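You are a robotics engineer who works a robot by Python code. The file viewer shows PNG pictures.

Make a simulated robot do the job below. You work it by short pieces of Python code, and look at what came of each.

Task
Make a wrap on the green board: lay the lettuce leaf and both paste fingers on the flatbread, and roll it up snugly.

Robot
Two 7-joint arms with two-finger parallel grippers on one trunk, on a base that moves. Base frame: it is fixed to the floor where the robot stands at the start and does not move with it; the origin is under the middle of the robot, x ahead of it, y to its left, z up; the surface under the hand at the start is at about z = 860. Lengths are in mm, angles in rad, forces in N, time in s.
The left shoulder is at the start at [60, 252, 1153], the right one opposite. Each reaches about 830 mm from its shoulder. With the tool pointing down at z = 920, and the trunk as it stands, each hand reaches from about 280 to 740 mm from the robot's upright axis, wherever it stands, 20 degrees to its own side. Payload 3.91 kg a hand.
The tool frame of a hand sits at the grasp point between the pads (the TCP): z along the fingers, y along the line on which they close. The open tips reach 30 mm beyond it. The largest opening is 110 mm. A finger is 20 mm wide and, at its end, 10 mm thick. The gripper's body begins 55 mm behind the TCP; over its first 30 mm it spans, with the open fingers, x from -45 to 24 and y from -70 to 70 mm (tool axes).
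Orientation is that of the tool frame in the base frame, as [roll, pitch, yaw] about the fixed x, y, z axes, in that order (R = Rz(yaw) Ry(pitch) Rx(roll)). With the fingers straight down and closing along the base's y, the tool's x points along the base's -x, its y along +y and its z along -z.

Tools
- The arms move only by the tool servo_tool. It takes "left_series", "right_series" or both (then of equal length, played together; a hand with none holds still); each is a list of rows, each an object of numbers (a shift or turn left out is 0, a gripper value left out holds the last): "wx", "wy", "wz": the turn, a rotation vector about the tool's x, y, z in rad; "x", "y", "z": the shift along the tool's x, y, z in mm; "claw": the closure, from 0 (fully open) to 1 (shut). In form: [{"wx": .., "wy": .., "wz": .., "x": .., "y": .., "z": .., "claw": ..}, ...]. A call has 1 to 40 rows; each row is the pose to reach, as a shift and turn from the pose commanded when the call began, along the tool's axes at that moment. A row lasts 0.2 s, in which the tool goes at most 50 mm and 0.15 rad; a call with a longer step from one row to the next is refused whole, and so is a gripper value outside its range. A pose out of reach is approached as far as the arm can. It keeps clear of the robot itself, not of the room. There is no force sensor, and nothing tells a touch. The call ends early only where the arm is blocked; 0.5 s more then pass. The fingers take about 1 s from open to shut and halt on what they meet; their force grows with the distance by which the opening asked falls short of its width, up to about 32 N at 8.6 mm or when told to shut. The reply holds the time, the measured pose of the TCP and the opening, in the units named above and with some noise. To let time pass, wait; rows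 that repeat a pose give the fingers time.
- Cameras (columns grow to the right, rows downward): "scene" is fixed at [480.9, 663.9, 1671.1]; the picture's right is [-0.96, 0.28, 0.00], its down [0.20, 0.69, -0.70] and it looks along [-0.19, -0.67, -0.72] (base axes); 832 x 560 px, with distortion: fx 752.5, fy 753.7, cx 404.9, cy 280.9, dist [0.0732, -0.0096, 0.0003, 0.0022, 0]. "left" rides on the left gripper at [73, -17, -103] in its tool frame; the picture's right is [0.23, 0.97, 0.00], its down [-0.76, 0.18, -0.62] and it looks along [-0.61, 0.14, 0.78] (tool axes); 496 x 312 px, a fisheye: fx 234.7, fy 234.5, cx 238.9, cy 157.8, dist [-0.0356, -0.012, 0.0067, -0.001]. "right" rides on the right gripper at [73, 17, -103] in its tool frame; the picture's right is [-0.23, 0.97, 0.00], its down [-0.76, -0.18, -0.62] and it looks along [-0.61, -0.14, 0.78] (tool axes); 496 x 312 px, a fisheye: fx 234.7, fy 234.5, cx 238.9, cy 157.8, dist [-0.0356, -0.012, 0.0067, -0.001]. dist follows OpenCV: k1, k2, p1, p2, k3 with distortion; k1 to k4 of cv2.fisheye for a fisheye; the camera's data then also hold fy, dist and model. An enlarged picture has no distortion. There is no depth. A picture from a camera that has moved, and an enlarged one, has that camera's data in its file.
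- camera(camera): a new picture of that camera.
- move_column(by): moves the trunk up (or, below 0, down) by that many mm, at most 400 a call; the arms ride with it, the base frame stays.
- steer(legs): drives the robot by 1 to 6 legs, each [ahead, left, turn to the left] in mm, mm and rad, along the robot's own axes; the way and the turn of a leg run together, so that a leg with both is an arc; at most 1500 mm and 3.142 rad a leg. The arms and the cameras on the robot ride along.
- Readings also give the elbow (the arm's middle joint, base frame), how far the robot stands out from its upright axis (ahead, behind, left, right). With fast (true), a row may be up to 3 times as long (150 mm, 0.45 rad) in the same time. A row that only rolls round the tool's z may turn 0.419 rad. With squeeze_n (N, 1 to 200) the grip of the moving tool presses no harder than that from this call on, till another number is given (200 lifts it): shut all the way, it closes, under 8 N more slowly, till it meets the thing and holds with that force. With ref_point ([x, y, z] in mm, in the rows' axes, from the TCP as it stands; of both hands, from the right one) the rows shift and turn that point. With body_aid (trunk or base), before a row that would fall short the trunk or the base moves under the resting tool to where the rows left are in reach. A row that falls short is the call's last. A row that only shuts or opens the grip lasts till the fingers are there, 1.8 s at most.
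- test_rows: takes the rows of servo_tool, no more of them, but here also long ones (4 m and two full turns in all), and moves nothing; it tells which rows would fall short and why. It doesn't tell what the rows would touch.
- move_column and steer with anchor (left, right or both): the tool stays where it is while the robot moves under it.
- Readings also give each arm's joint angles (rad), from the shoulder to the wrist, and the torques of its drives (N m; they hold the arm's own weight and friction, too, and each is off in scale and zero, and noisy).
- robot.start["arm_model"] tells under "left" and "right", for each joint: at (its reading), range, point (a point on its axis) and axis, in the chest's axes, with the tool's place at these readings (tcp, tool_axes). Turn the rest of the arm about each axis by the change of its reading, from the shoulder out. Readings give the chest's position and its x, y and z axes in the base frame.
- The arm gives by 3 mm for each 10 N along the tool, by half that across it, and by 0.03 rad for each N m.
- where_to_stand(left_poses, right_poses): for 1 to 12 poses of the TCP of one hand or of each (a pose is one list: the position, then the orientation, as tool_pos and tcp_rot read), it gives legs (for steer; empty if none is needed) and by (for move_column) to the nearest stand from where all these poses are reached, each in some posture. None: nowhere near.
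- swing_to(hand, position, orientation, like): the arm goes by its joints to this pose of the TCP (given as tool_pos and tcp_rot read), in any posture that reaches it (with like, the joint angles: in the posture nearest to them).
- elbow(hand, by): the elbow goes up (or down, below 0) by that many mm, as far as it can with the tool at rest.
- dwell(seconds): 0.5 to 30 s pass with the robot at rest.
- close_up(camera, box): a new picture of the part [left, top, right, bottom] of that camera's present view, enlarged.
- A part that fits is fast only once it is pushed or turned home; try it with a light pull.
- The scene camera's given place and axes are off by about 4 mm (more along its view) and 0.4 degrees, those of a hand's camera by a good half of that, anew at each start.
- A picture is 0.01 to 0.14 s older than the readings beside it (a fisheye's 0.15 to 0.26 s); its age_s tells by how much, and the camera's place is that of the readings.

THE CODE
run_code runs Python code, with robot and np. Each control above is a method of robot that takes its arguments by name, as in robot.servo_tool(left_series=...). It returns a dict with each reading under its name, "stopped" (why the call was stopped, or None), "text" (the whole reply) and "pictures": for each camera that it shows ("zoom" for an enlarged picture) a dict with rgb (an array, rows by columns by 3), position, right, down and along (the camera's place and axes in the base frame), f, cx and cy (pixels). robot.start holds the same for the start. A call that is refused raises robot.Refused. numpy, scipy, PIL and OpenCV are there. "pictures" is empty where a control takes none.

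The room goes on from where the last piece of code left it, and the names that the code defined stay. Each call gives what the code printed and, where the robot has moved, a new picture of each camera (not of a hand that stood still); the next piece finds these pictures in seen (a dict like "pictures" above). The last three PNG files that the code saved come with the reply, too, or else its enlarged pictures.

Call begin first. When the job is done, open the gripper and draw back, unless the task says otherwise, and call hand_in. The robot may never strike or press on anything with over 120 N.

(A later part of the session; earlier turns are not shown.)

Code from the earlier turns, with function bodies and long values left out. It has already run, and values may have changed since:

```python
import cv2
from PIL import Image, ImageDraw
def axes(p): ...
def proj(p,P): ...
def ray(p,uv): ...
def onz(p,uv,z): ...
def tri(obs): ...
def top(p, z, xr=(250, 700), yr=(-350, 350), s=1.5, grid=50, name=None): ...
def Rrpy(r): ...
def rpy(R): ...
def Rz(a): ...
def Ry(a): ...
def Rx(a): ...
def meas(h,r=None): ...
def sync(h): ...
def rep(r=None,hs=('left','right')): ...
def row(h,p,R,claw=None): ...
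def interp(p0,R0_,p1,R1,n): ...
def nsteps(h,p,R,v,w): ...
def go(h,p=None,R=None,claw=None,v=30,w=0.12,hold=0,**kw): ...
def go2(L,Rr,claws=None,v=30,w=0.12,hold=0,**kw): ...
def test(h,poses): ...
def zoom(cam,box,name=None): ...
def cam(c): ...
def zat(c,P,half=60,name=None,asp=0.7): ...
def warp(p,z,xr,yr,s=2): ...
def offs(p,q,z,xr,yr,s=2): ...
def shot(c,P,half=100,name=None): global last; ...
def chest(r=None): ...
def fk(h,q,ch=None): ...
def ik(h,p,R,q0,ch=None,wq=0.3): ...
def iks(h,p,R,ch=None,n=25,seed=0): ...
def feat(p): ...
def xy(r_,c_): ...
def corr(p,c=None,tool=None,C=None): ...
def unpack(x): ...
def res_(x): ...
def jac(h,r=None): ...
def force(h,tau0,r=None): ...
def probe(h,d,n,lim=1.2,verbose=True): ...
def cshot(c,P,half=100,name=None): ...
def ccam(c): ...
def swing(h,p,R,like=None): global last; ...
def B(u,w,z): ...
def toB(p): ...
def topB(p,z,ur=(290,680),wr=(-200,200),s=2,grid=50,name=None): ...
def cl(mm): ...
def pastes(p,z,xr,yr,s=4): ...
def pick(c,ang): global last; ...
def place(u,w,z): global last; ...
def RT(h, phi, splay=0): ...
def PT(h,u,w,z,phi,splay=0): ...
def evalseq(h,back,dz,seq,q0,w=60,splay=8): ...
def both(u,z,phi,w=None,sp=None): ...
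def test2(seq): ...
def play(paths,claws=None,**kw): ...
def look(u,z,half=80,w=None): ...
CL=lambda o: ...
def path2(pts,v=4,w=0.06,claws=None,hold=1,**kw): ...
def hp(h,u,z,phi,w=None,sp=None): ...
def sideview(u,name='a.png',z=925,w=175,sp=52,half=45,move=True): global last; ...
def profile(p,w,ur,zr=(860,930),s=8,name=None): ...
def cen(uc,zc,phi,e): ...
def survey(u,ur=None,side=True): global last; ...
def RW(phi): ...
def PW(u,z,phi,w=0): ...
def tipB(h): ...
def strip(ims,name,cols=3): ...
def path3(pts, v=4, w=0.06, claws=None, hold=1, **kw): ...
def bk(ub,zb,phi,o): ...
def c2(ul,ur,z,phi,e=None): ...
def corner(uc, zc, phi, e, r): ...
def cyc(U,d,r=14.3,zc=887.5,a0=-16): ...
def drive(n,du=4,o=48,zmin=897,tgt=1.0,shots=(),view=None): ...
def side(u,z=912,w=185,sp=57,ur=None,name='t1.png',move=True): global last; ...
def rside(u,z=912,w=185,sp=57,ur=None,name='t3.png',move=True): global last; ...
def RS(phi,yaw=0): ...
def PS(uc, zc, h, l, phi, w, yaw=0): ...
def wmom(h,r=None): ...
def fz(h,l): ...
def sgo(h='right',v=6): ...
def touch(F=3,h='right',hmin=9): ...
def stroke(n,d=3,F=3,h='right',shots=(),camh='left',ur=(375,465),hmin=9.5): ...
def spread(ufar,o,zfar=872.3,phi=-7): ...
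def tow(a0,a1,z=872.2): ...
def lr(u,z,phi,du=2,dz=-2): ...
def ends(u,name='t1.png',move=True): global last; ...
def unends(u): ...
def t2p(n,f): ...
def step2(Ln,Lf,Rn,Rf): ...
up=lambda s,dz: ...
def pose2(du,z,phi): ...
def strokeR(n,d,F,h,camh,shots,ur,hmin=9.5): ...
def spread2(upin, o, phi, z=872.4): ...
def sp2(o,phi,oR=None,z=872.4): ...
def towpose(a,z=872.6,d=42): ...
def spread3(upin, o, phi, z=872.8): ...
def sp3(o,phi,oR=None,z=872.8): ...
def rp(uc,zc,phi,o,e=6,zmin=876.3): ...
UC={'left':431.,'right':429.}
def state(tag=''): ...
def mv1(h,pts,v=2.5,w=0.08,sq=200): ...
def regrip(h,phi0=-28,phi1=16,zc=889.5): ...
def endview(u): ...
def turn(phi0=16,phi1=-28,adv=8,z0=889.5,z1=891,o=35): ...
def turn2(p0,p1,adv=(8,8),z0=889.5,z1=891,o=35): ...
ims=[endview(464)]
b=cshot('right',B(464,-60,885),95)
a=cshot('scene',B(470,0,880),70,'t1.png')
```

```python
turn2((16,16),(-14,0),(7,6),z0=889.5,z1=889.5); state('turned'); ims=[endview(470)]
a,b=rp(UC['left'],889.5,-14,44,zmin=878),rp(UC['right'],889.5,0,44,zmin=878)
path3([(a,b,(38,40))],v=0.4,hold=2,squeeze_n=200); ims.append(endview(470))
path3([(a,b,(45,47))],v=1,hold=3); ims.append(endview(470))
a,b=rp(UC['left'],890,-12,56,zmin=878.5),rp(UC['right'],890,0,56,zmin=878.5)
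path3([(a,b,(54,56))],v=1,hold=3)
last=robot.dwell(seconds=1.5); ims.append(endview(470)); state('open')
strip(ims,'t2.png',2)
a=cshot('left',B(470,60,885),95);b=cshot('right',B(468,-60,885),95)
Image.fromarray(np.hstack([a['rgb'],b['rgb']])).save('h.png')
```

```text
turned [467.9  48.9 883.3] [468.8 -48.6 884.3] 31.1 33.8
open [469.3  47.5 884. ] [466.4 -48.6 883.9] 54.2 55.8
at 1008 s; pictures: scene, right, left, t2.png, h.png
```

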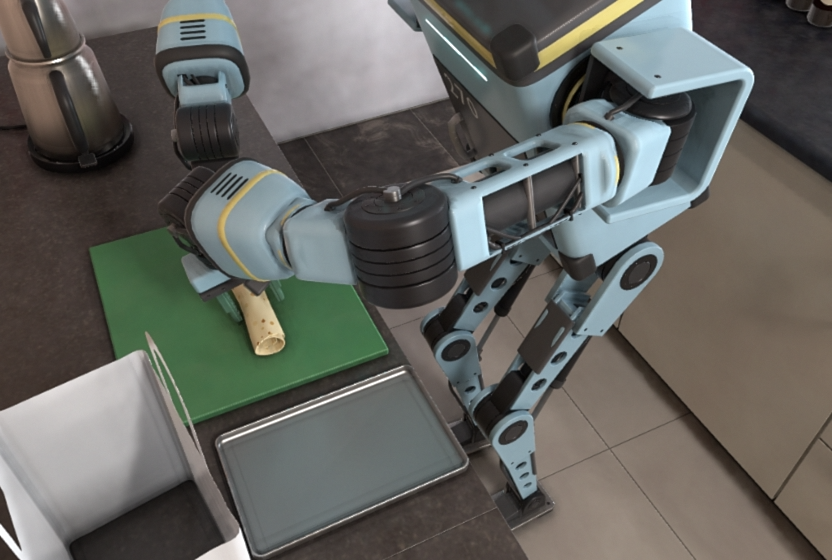

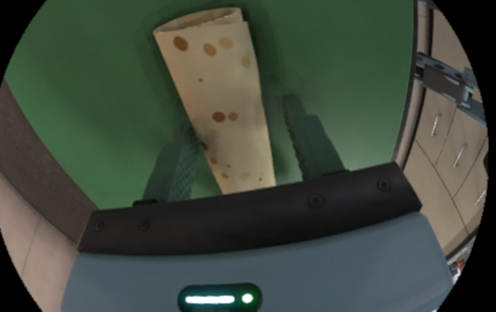

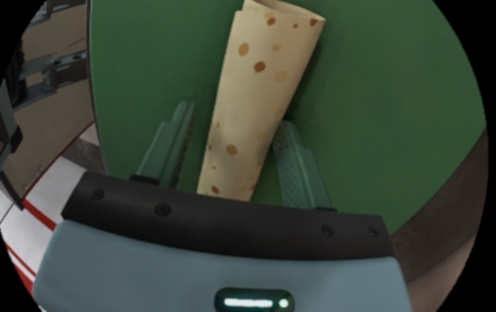

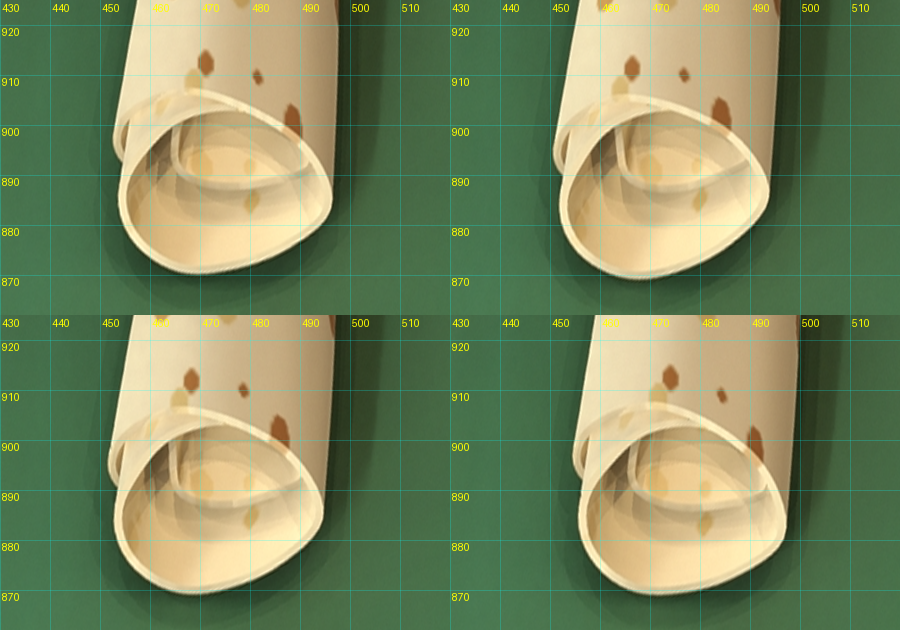

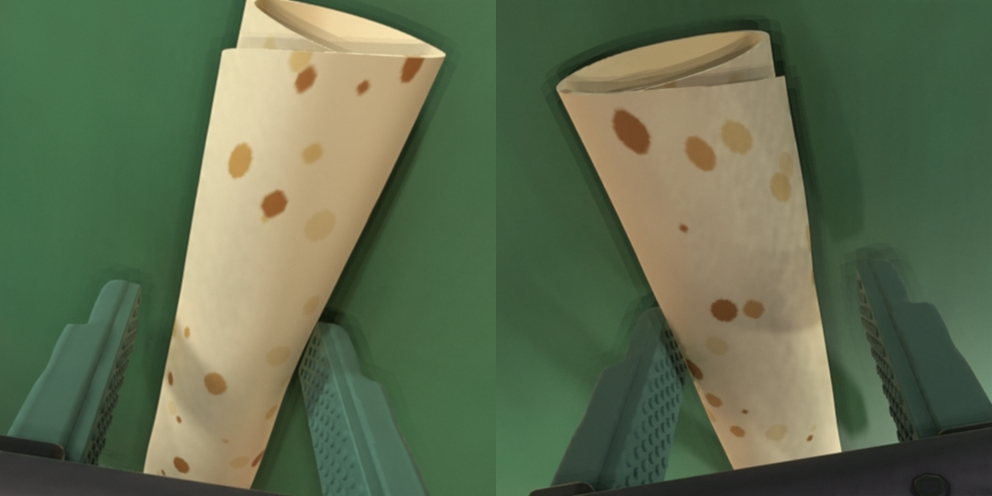

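```python
ims=[];H=[]
for o in (61,68,78):
    a,b=rp(UC['left'],890,-8,o,zmin=879),rp(UC['right'],890,0,o,zmin=879)
    path3([(a,b,(o,o+1))],v=1,hold=2)
    last=robot.dwell(seconds=1.0); ims.append(endview(475))
    a=cshot('left',B(472,60,885),80);b=cshot('right',B(470,-60,885),80)
    H.append(cv2.resize(np.hstack([a['rgb'],b['rgb']]),None,fx=0.7,fy=0.7))
state('open')
strip(ims,'t2.png',3); strip(H,'h.png',1)
```

```text
open [468.9  49.6 884.5] [466.5 -48.5 884. ] 78.4 78.8
at 1014 s; pictures: scene, right, left, t2.png, h.png
```

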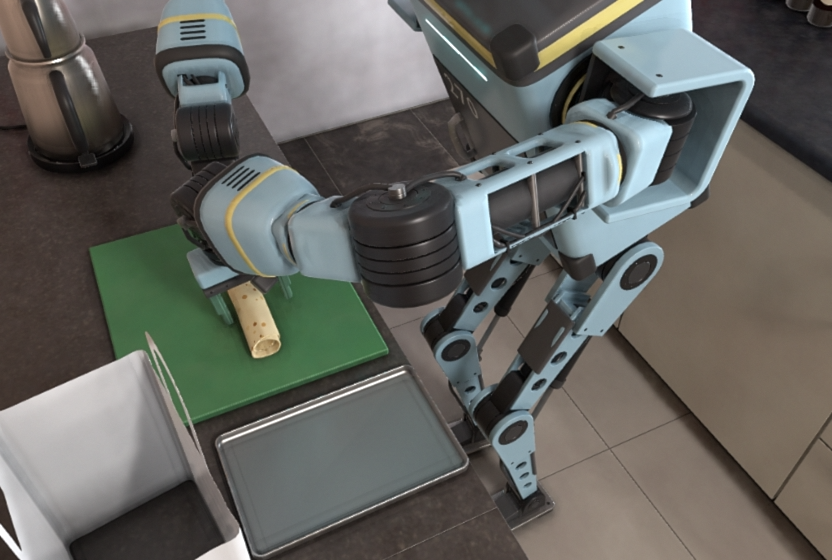

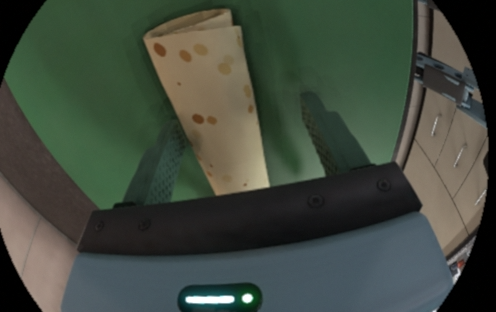

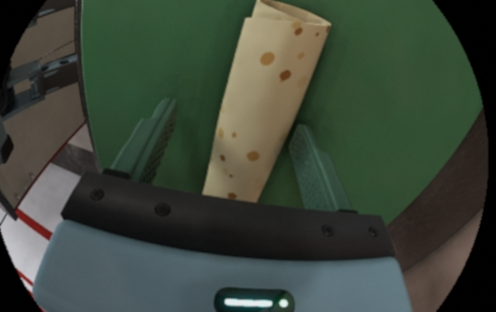

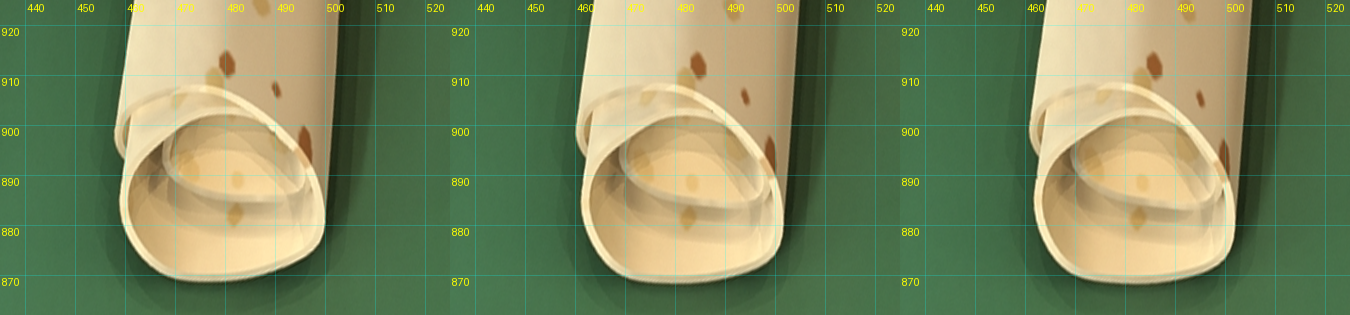

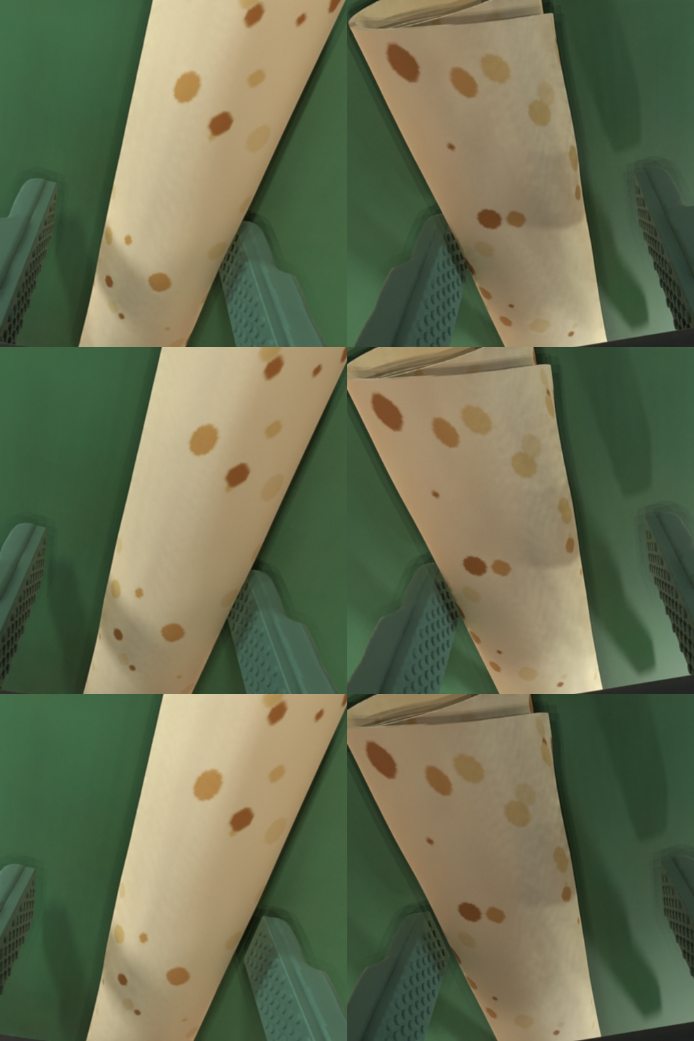

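```python
a,b=rp(UC['left']+4,892,-4,95,zmin=881),rp(UC['right']+4,892,0,95,zmin=881)
path3([(a,b,(98,98))],v=1.2,hold=1)
path3([((a[0]+2,900,0),(b[0]+2,900,0)),((a[0]+2,950,0),(b[0]+2,950,0))],v=8)
ends(478)
a=cshot('scene',B(478,0,880),140,'t3.png')
topB(a,887,ur=(430,530),wr=(-150,150),s=3.3,grid=10,name='t2.png');
```

```text
at 1024 s; pictures: scene, right, left, t1.png, t3.png, t2.png
```

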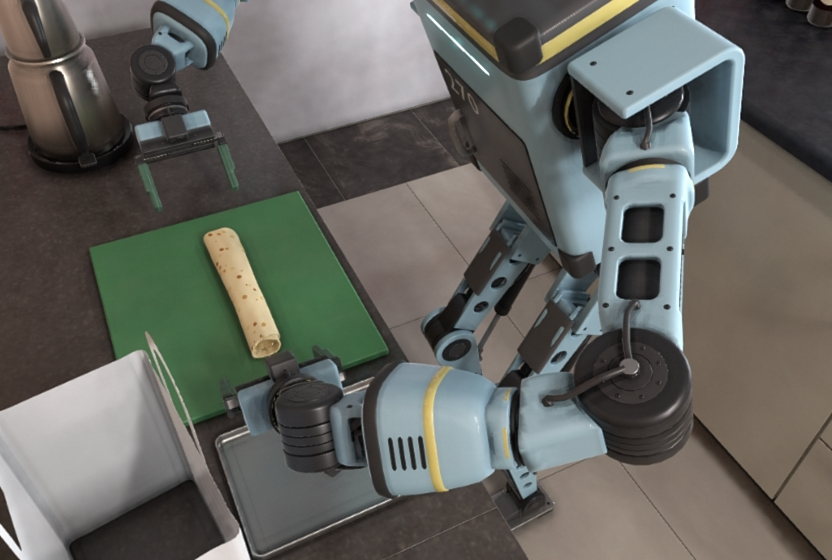

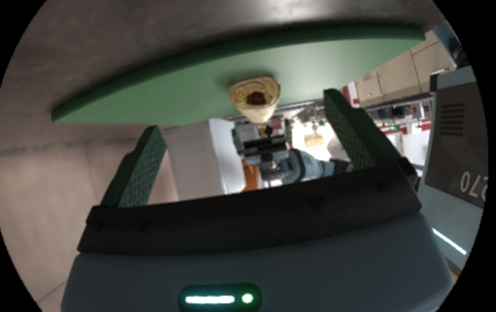

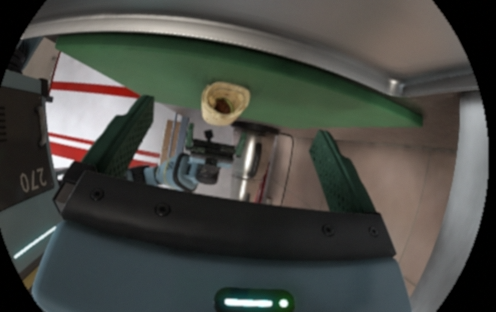

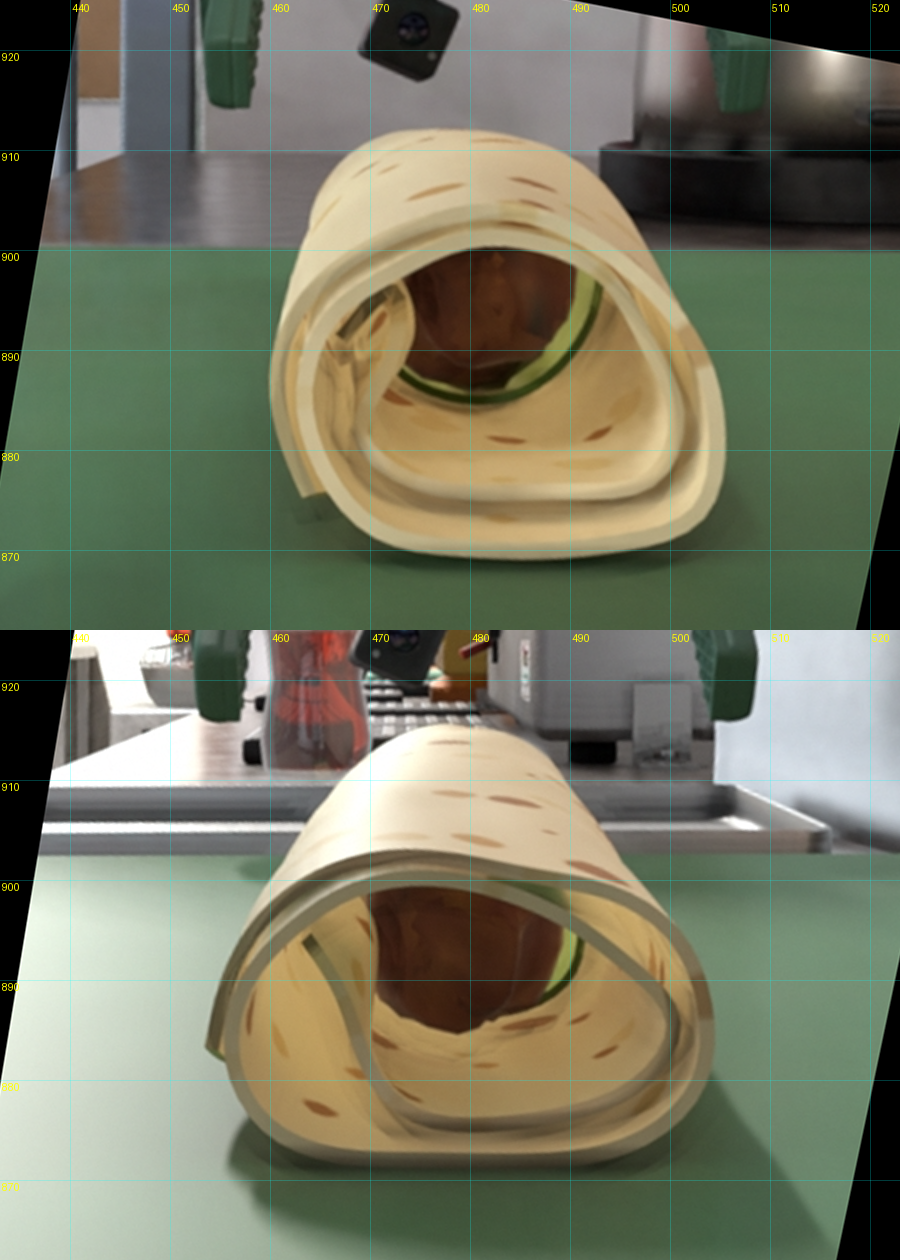

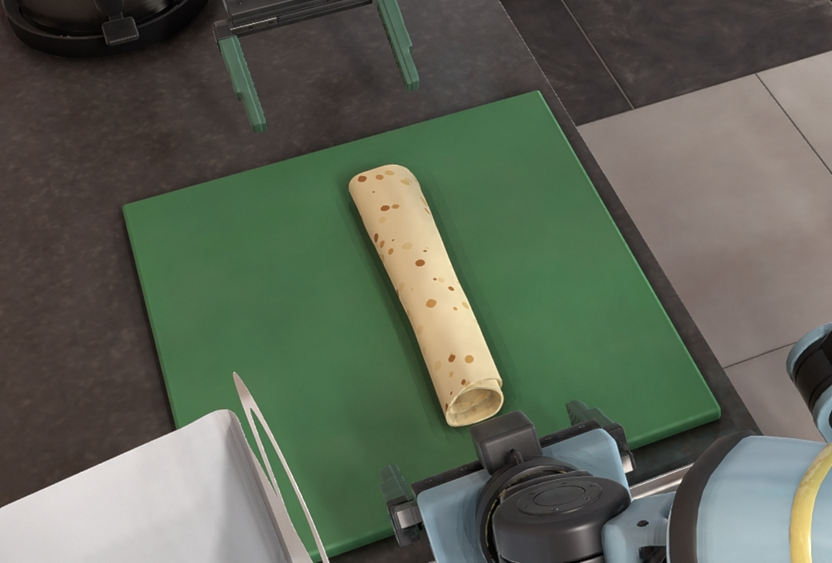

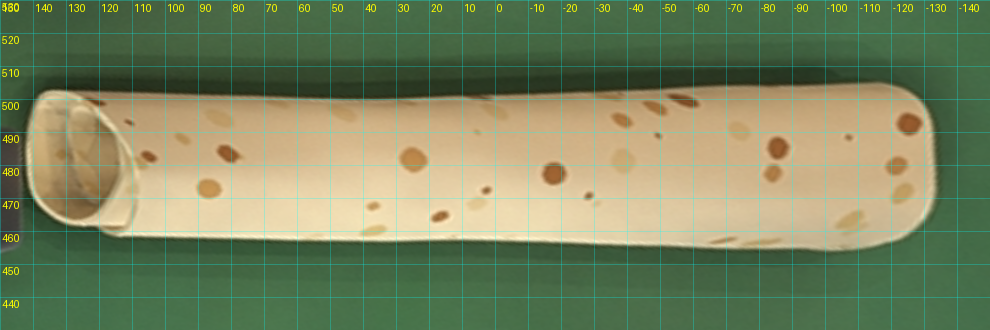

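```python
go2(hp('left',400,912,0,185,57),hp('right',400,912,0,185,57),v=12,w=0.08,hold=1)
last=robot.dwell(seconds=0.7)
def upr(p):
    # rotate picture so that world up is up
    ang=np.degrees(np.arctan2(p['right'][2],-p['down'][2]))
    return np.array(Image.fromarray(p['rgb']).rotate(ang,resample=Image.BICUBIC))
a=cshot('left',B(468,30,882),55); b=cshot('right',B(468,-30,882),55)
Image.fromarray(np.hstack([upr(a),upr(b)])).resize((1488,744),Image.BICUBIC).save('t1.png')
```

```text
at 1026 s; pictures: scene, right, left, t1.png
```

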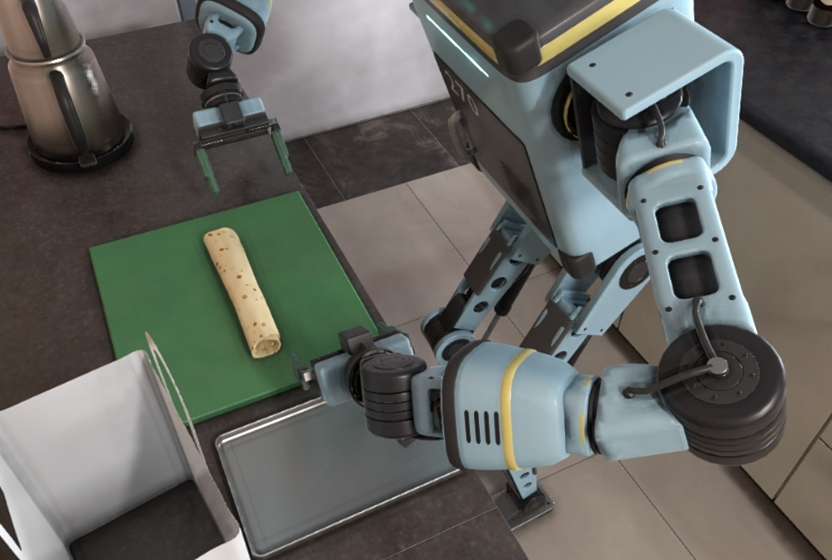

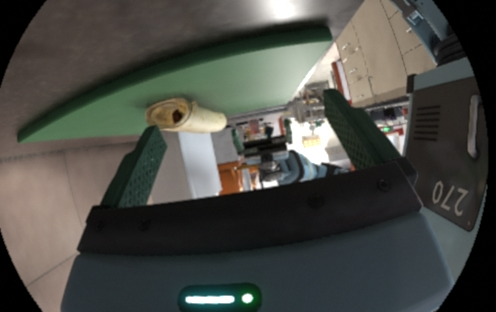

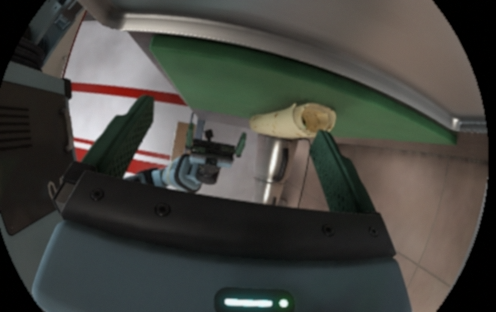

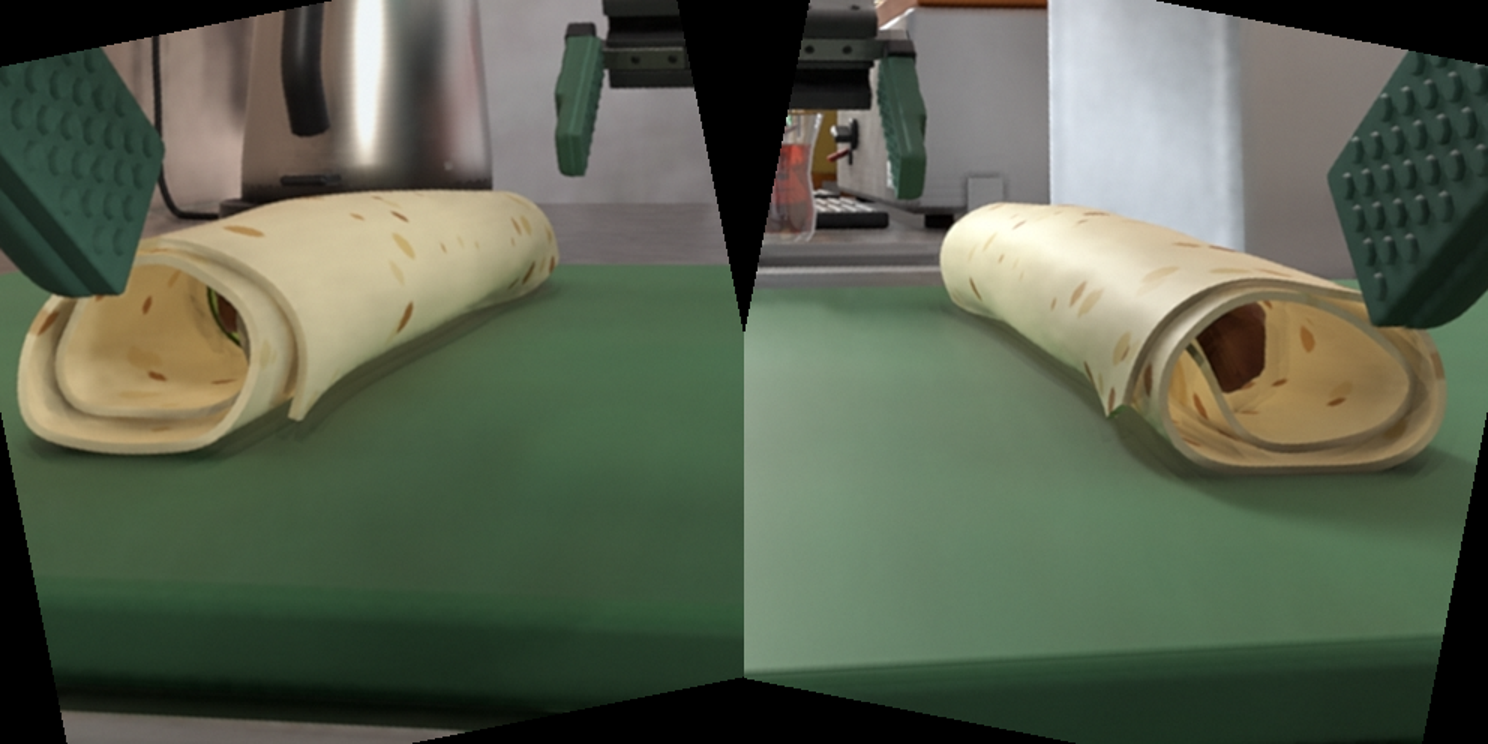

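```python
s0=cshot('scene',B(478,0,885),100)
last=robot.dwell(seconds=30); last=robot.dwell(seconds=15)
a2=cshot('left',B(468,30,882),55); b2=cshot('right',B(468,-30,882),55); s1=cshot('scene',B(478,0,885),100)
Image.fromarray(np.vstack([np.hstack([upr(a),upr(b)]),np.hstack([upr(a2),upr(b2)])])).save('t1.png')
d=np.abs(s0['rgb'].astype(int)-s1['rgb'].astype(int)).max(2)
print(d.mean(),(d>40).sum())
Image.fromarray(np.clip(d*4,0,255).astype(np.uint8)).save('t2.png')
```

```text
1.350039281322585 1
at 1071 s; pictures: scene, t1.png, t2.png
```

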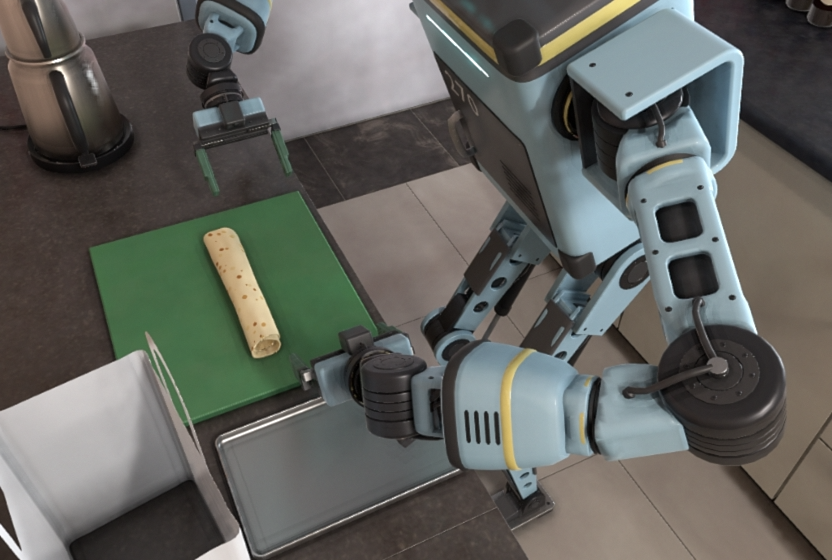

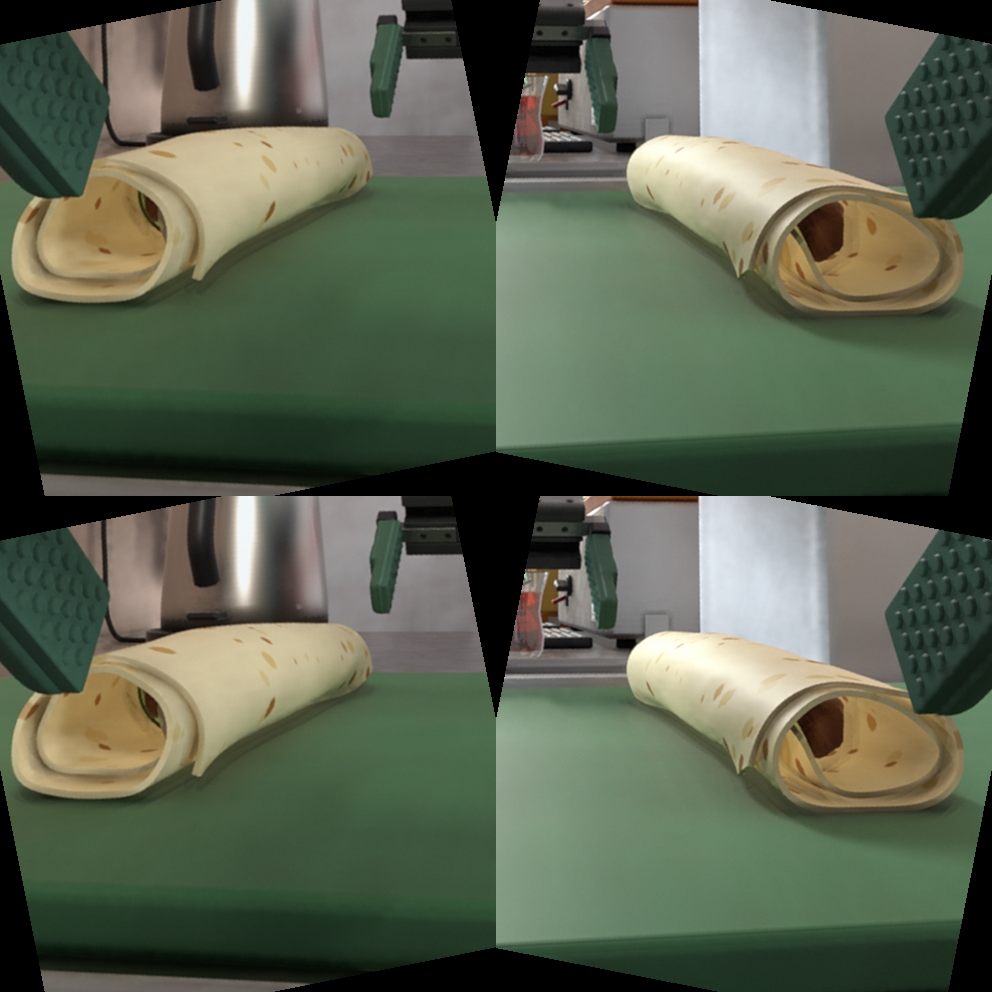

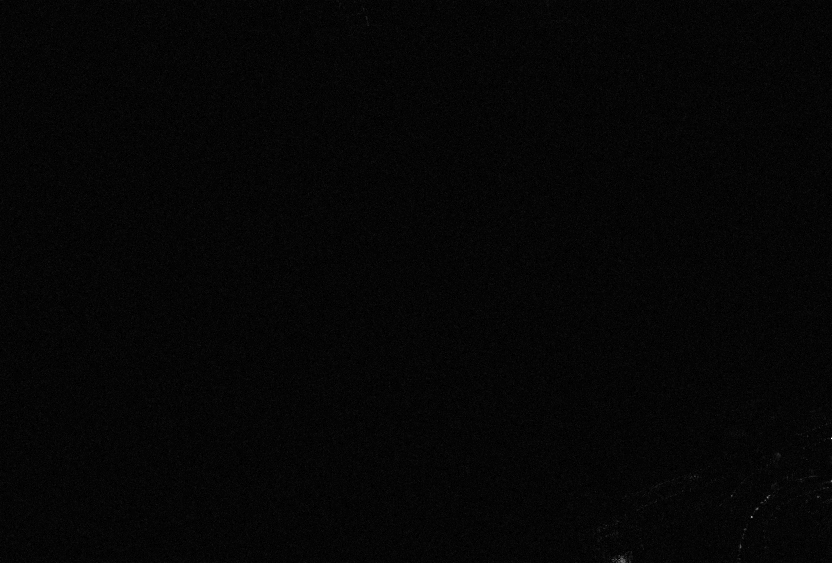

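```python
unends(388)
go2(hp('left',390,1040,0,170,5),hp('right',390,1040,0,170,5),claws={'left':0,'right':0},v=20,w=0.1)
last=robot.steer(legs=[[-110,0,0]]); sync('left');sync('right')
print(last['stopped'],last['left_opening'],last['right_opening'],tipB('left').round(),tipB('right').round())
r=robot.camera(camera='scene')
n=r['pictures']['scene']['rgb']; o=robot.start['pictures']['scene']['rgb']
Image.fromarray(np.vstack([o,n])).save('t1.png')
a=cshot('scene',B(480,0,880),150,'t3.png')
a=cshot('scene',B(490,0,872),260); topB(a,872,ur=(290,700),wr=(-220,220),s=2,grid=20,name='t2.png');
```

```text
None 109.8 109.5 [ 279.  171. 1039.] [ 282. -169. 1040.]
at 1076 s; pictures: scene, right, left, t1.png, t3.png, t2.png
```

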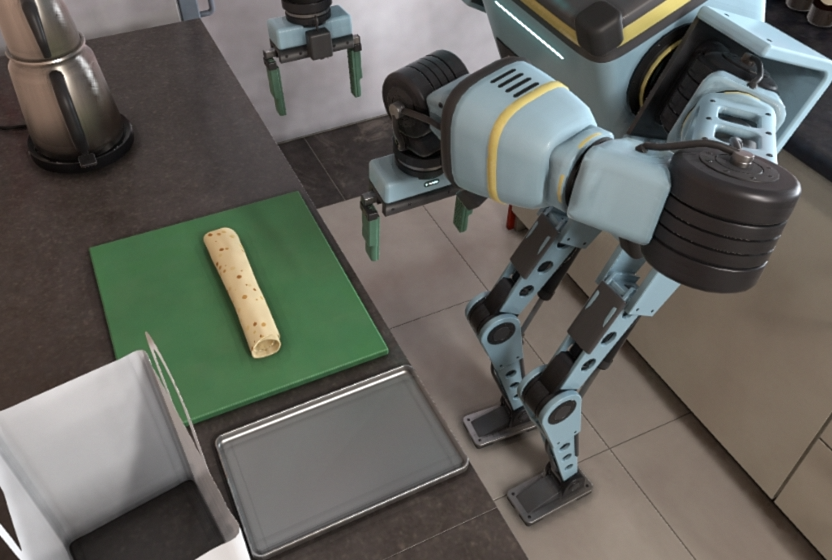

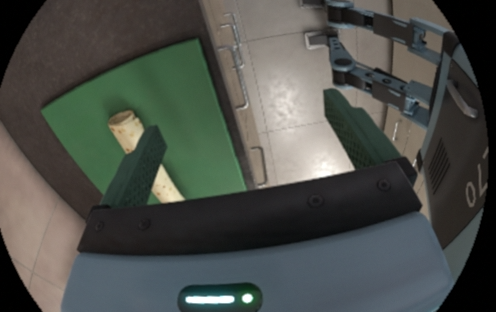

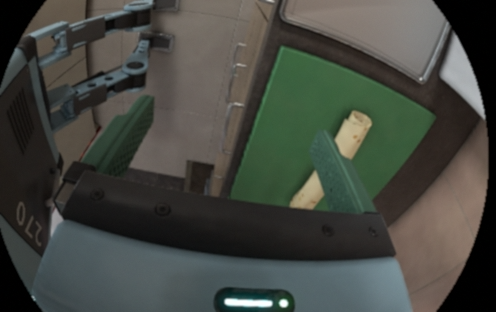

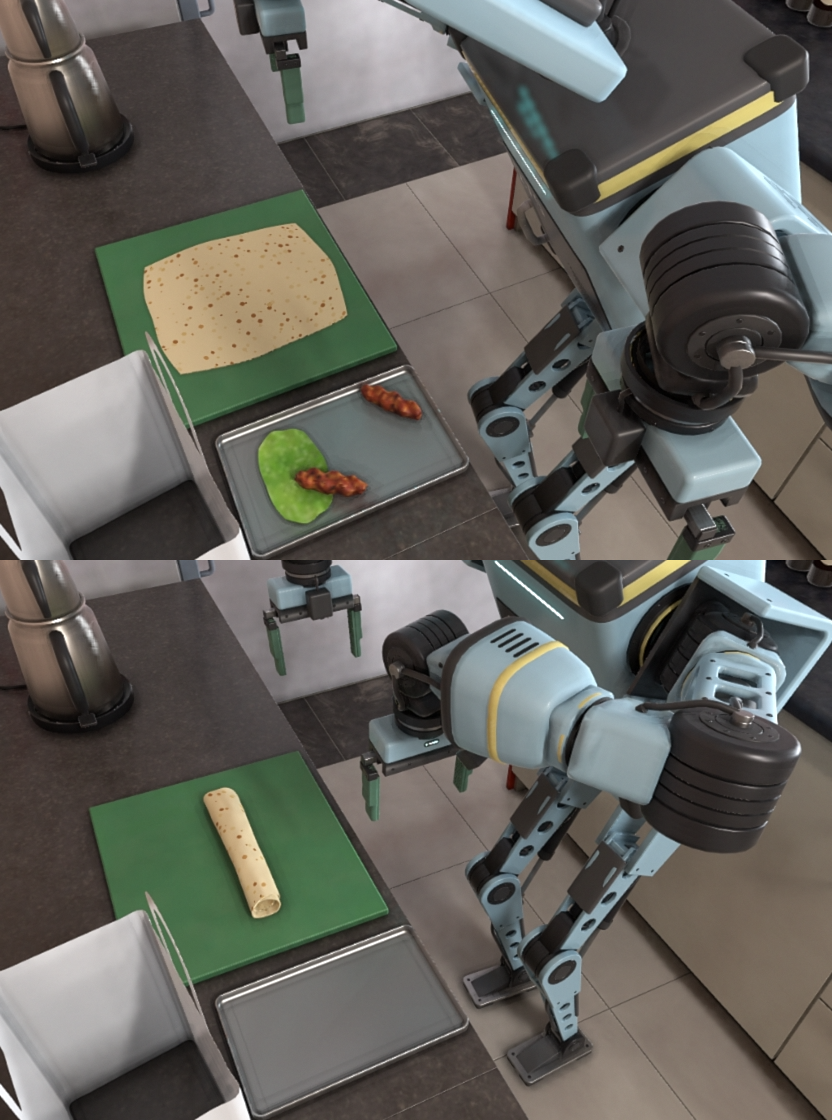

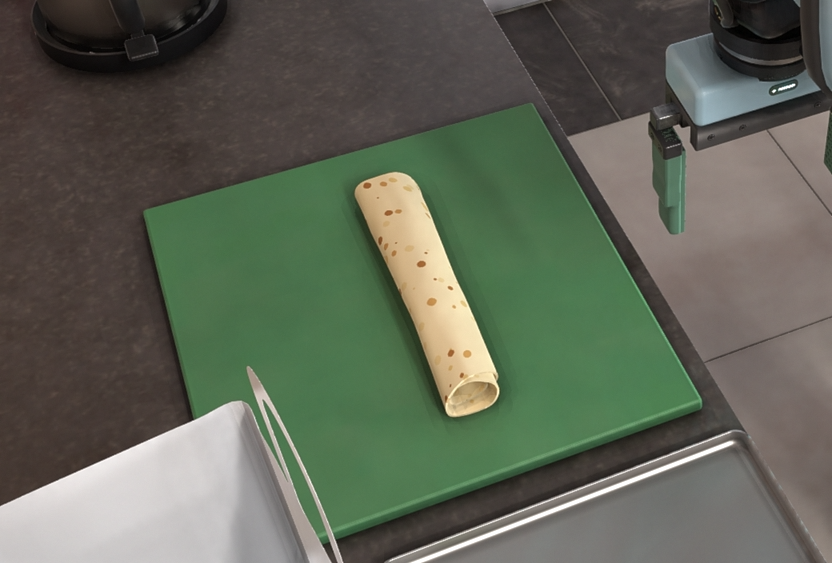

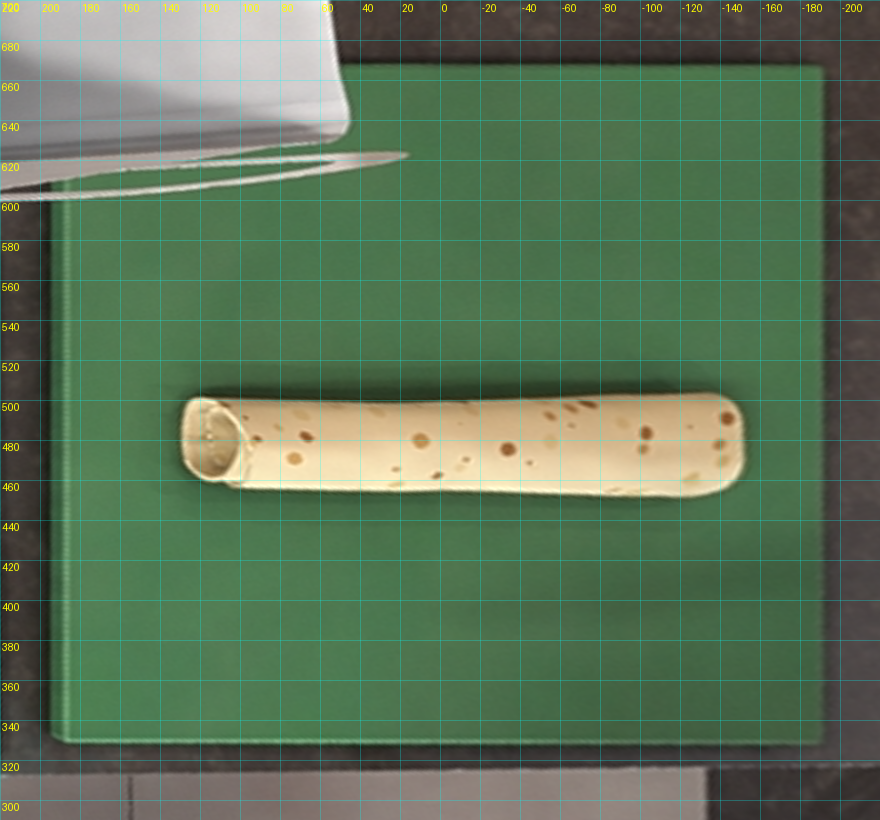

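Request:
hand_in()

```text
Handed in.
```

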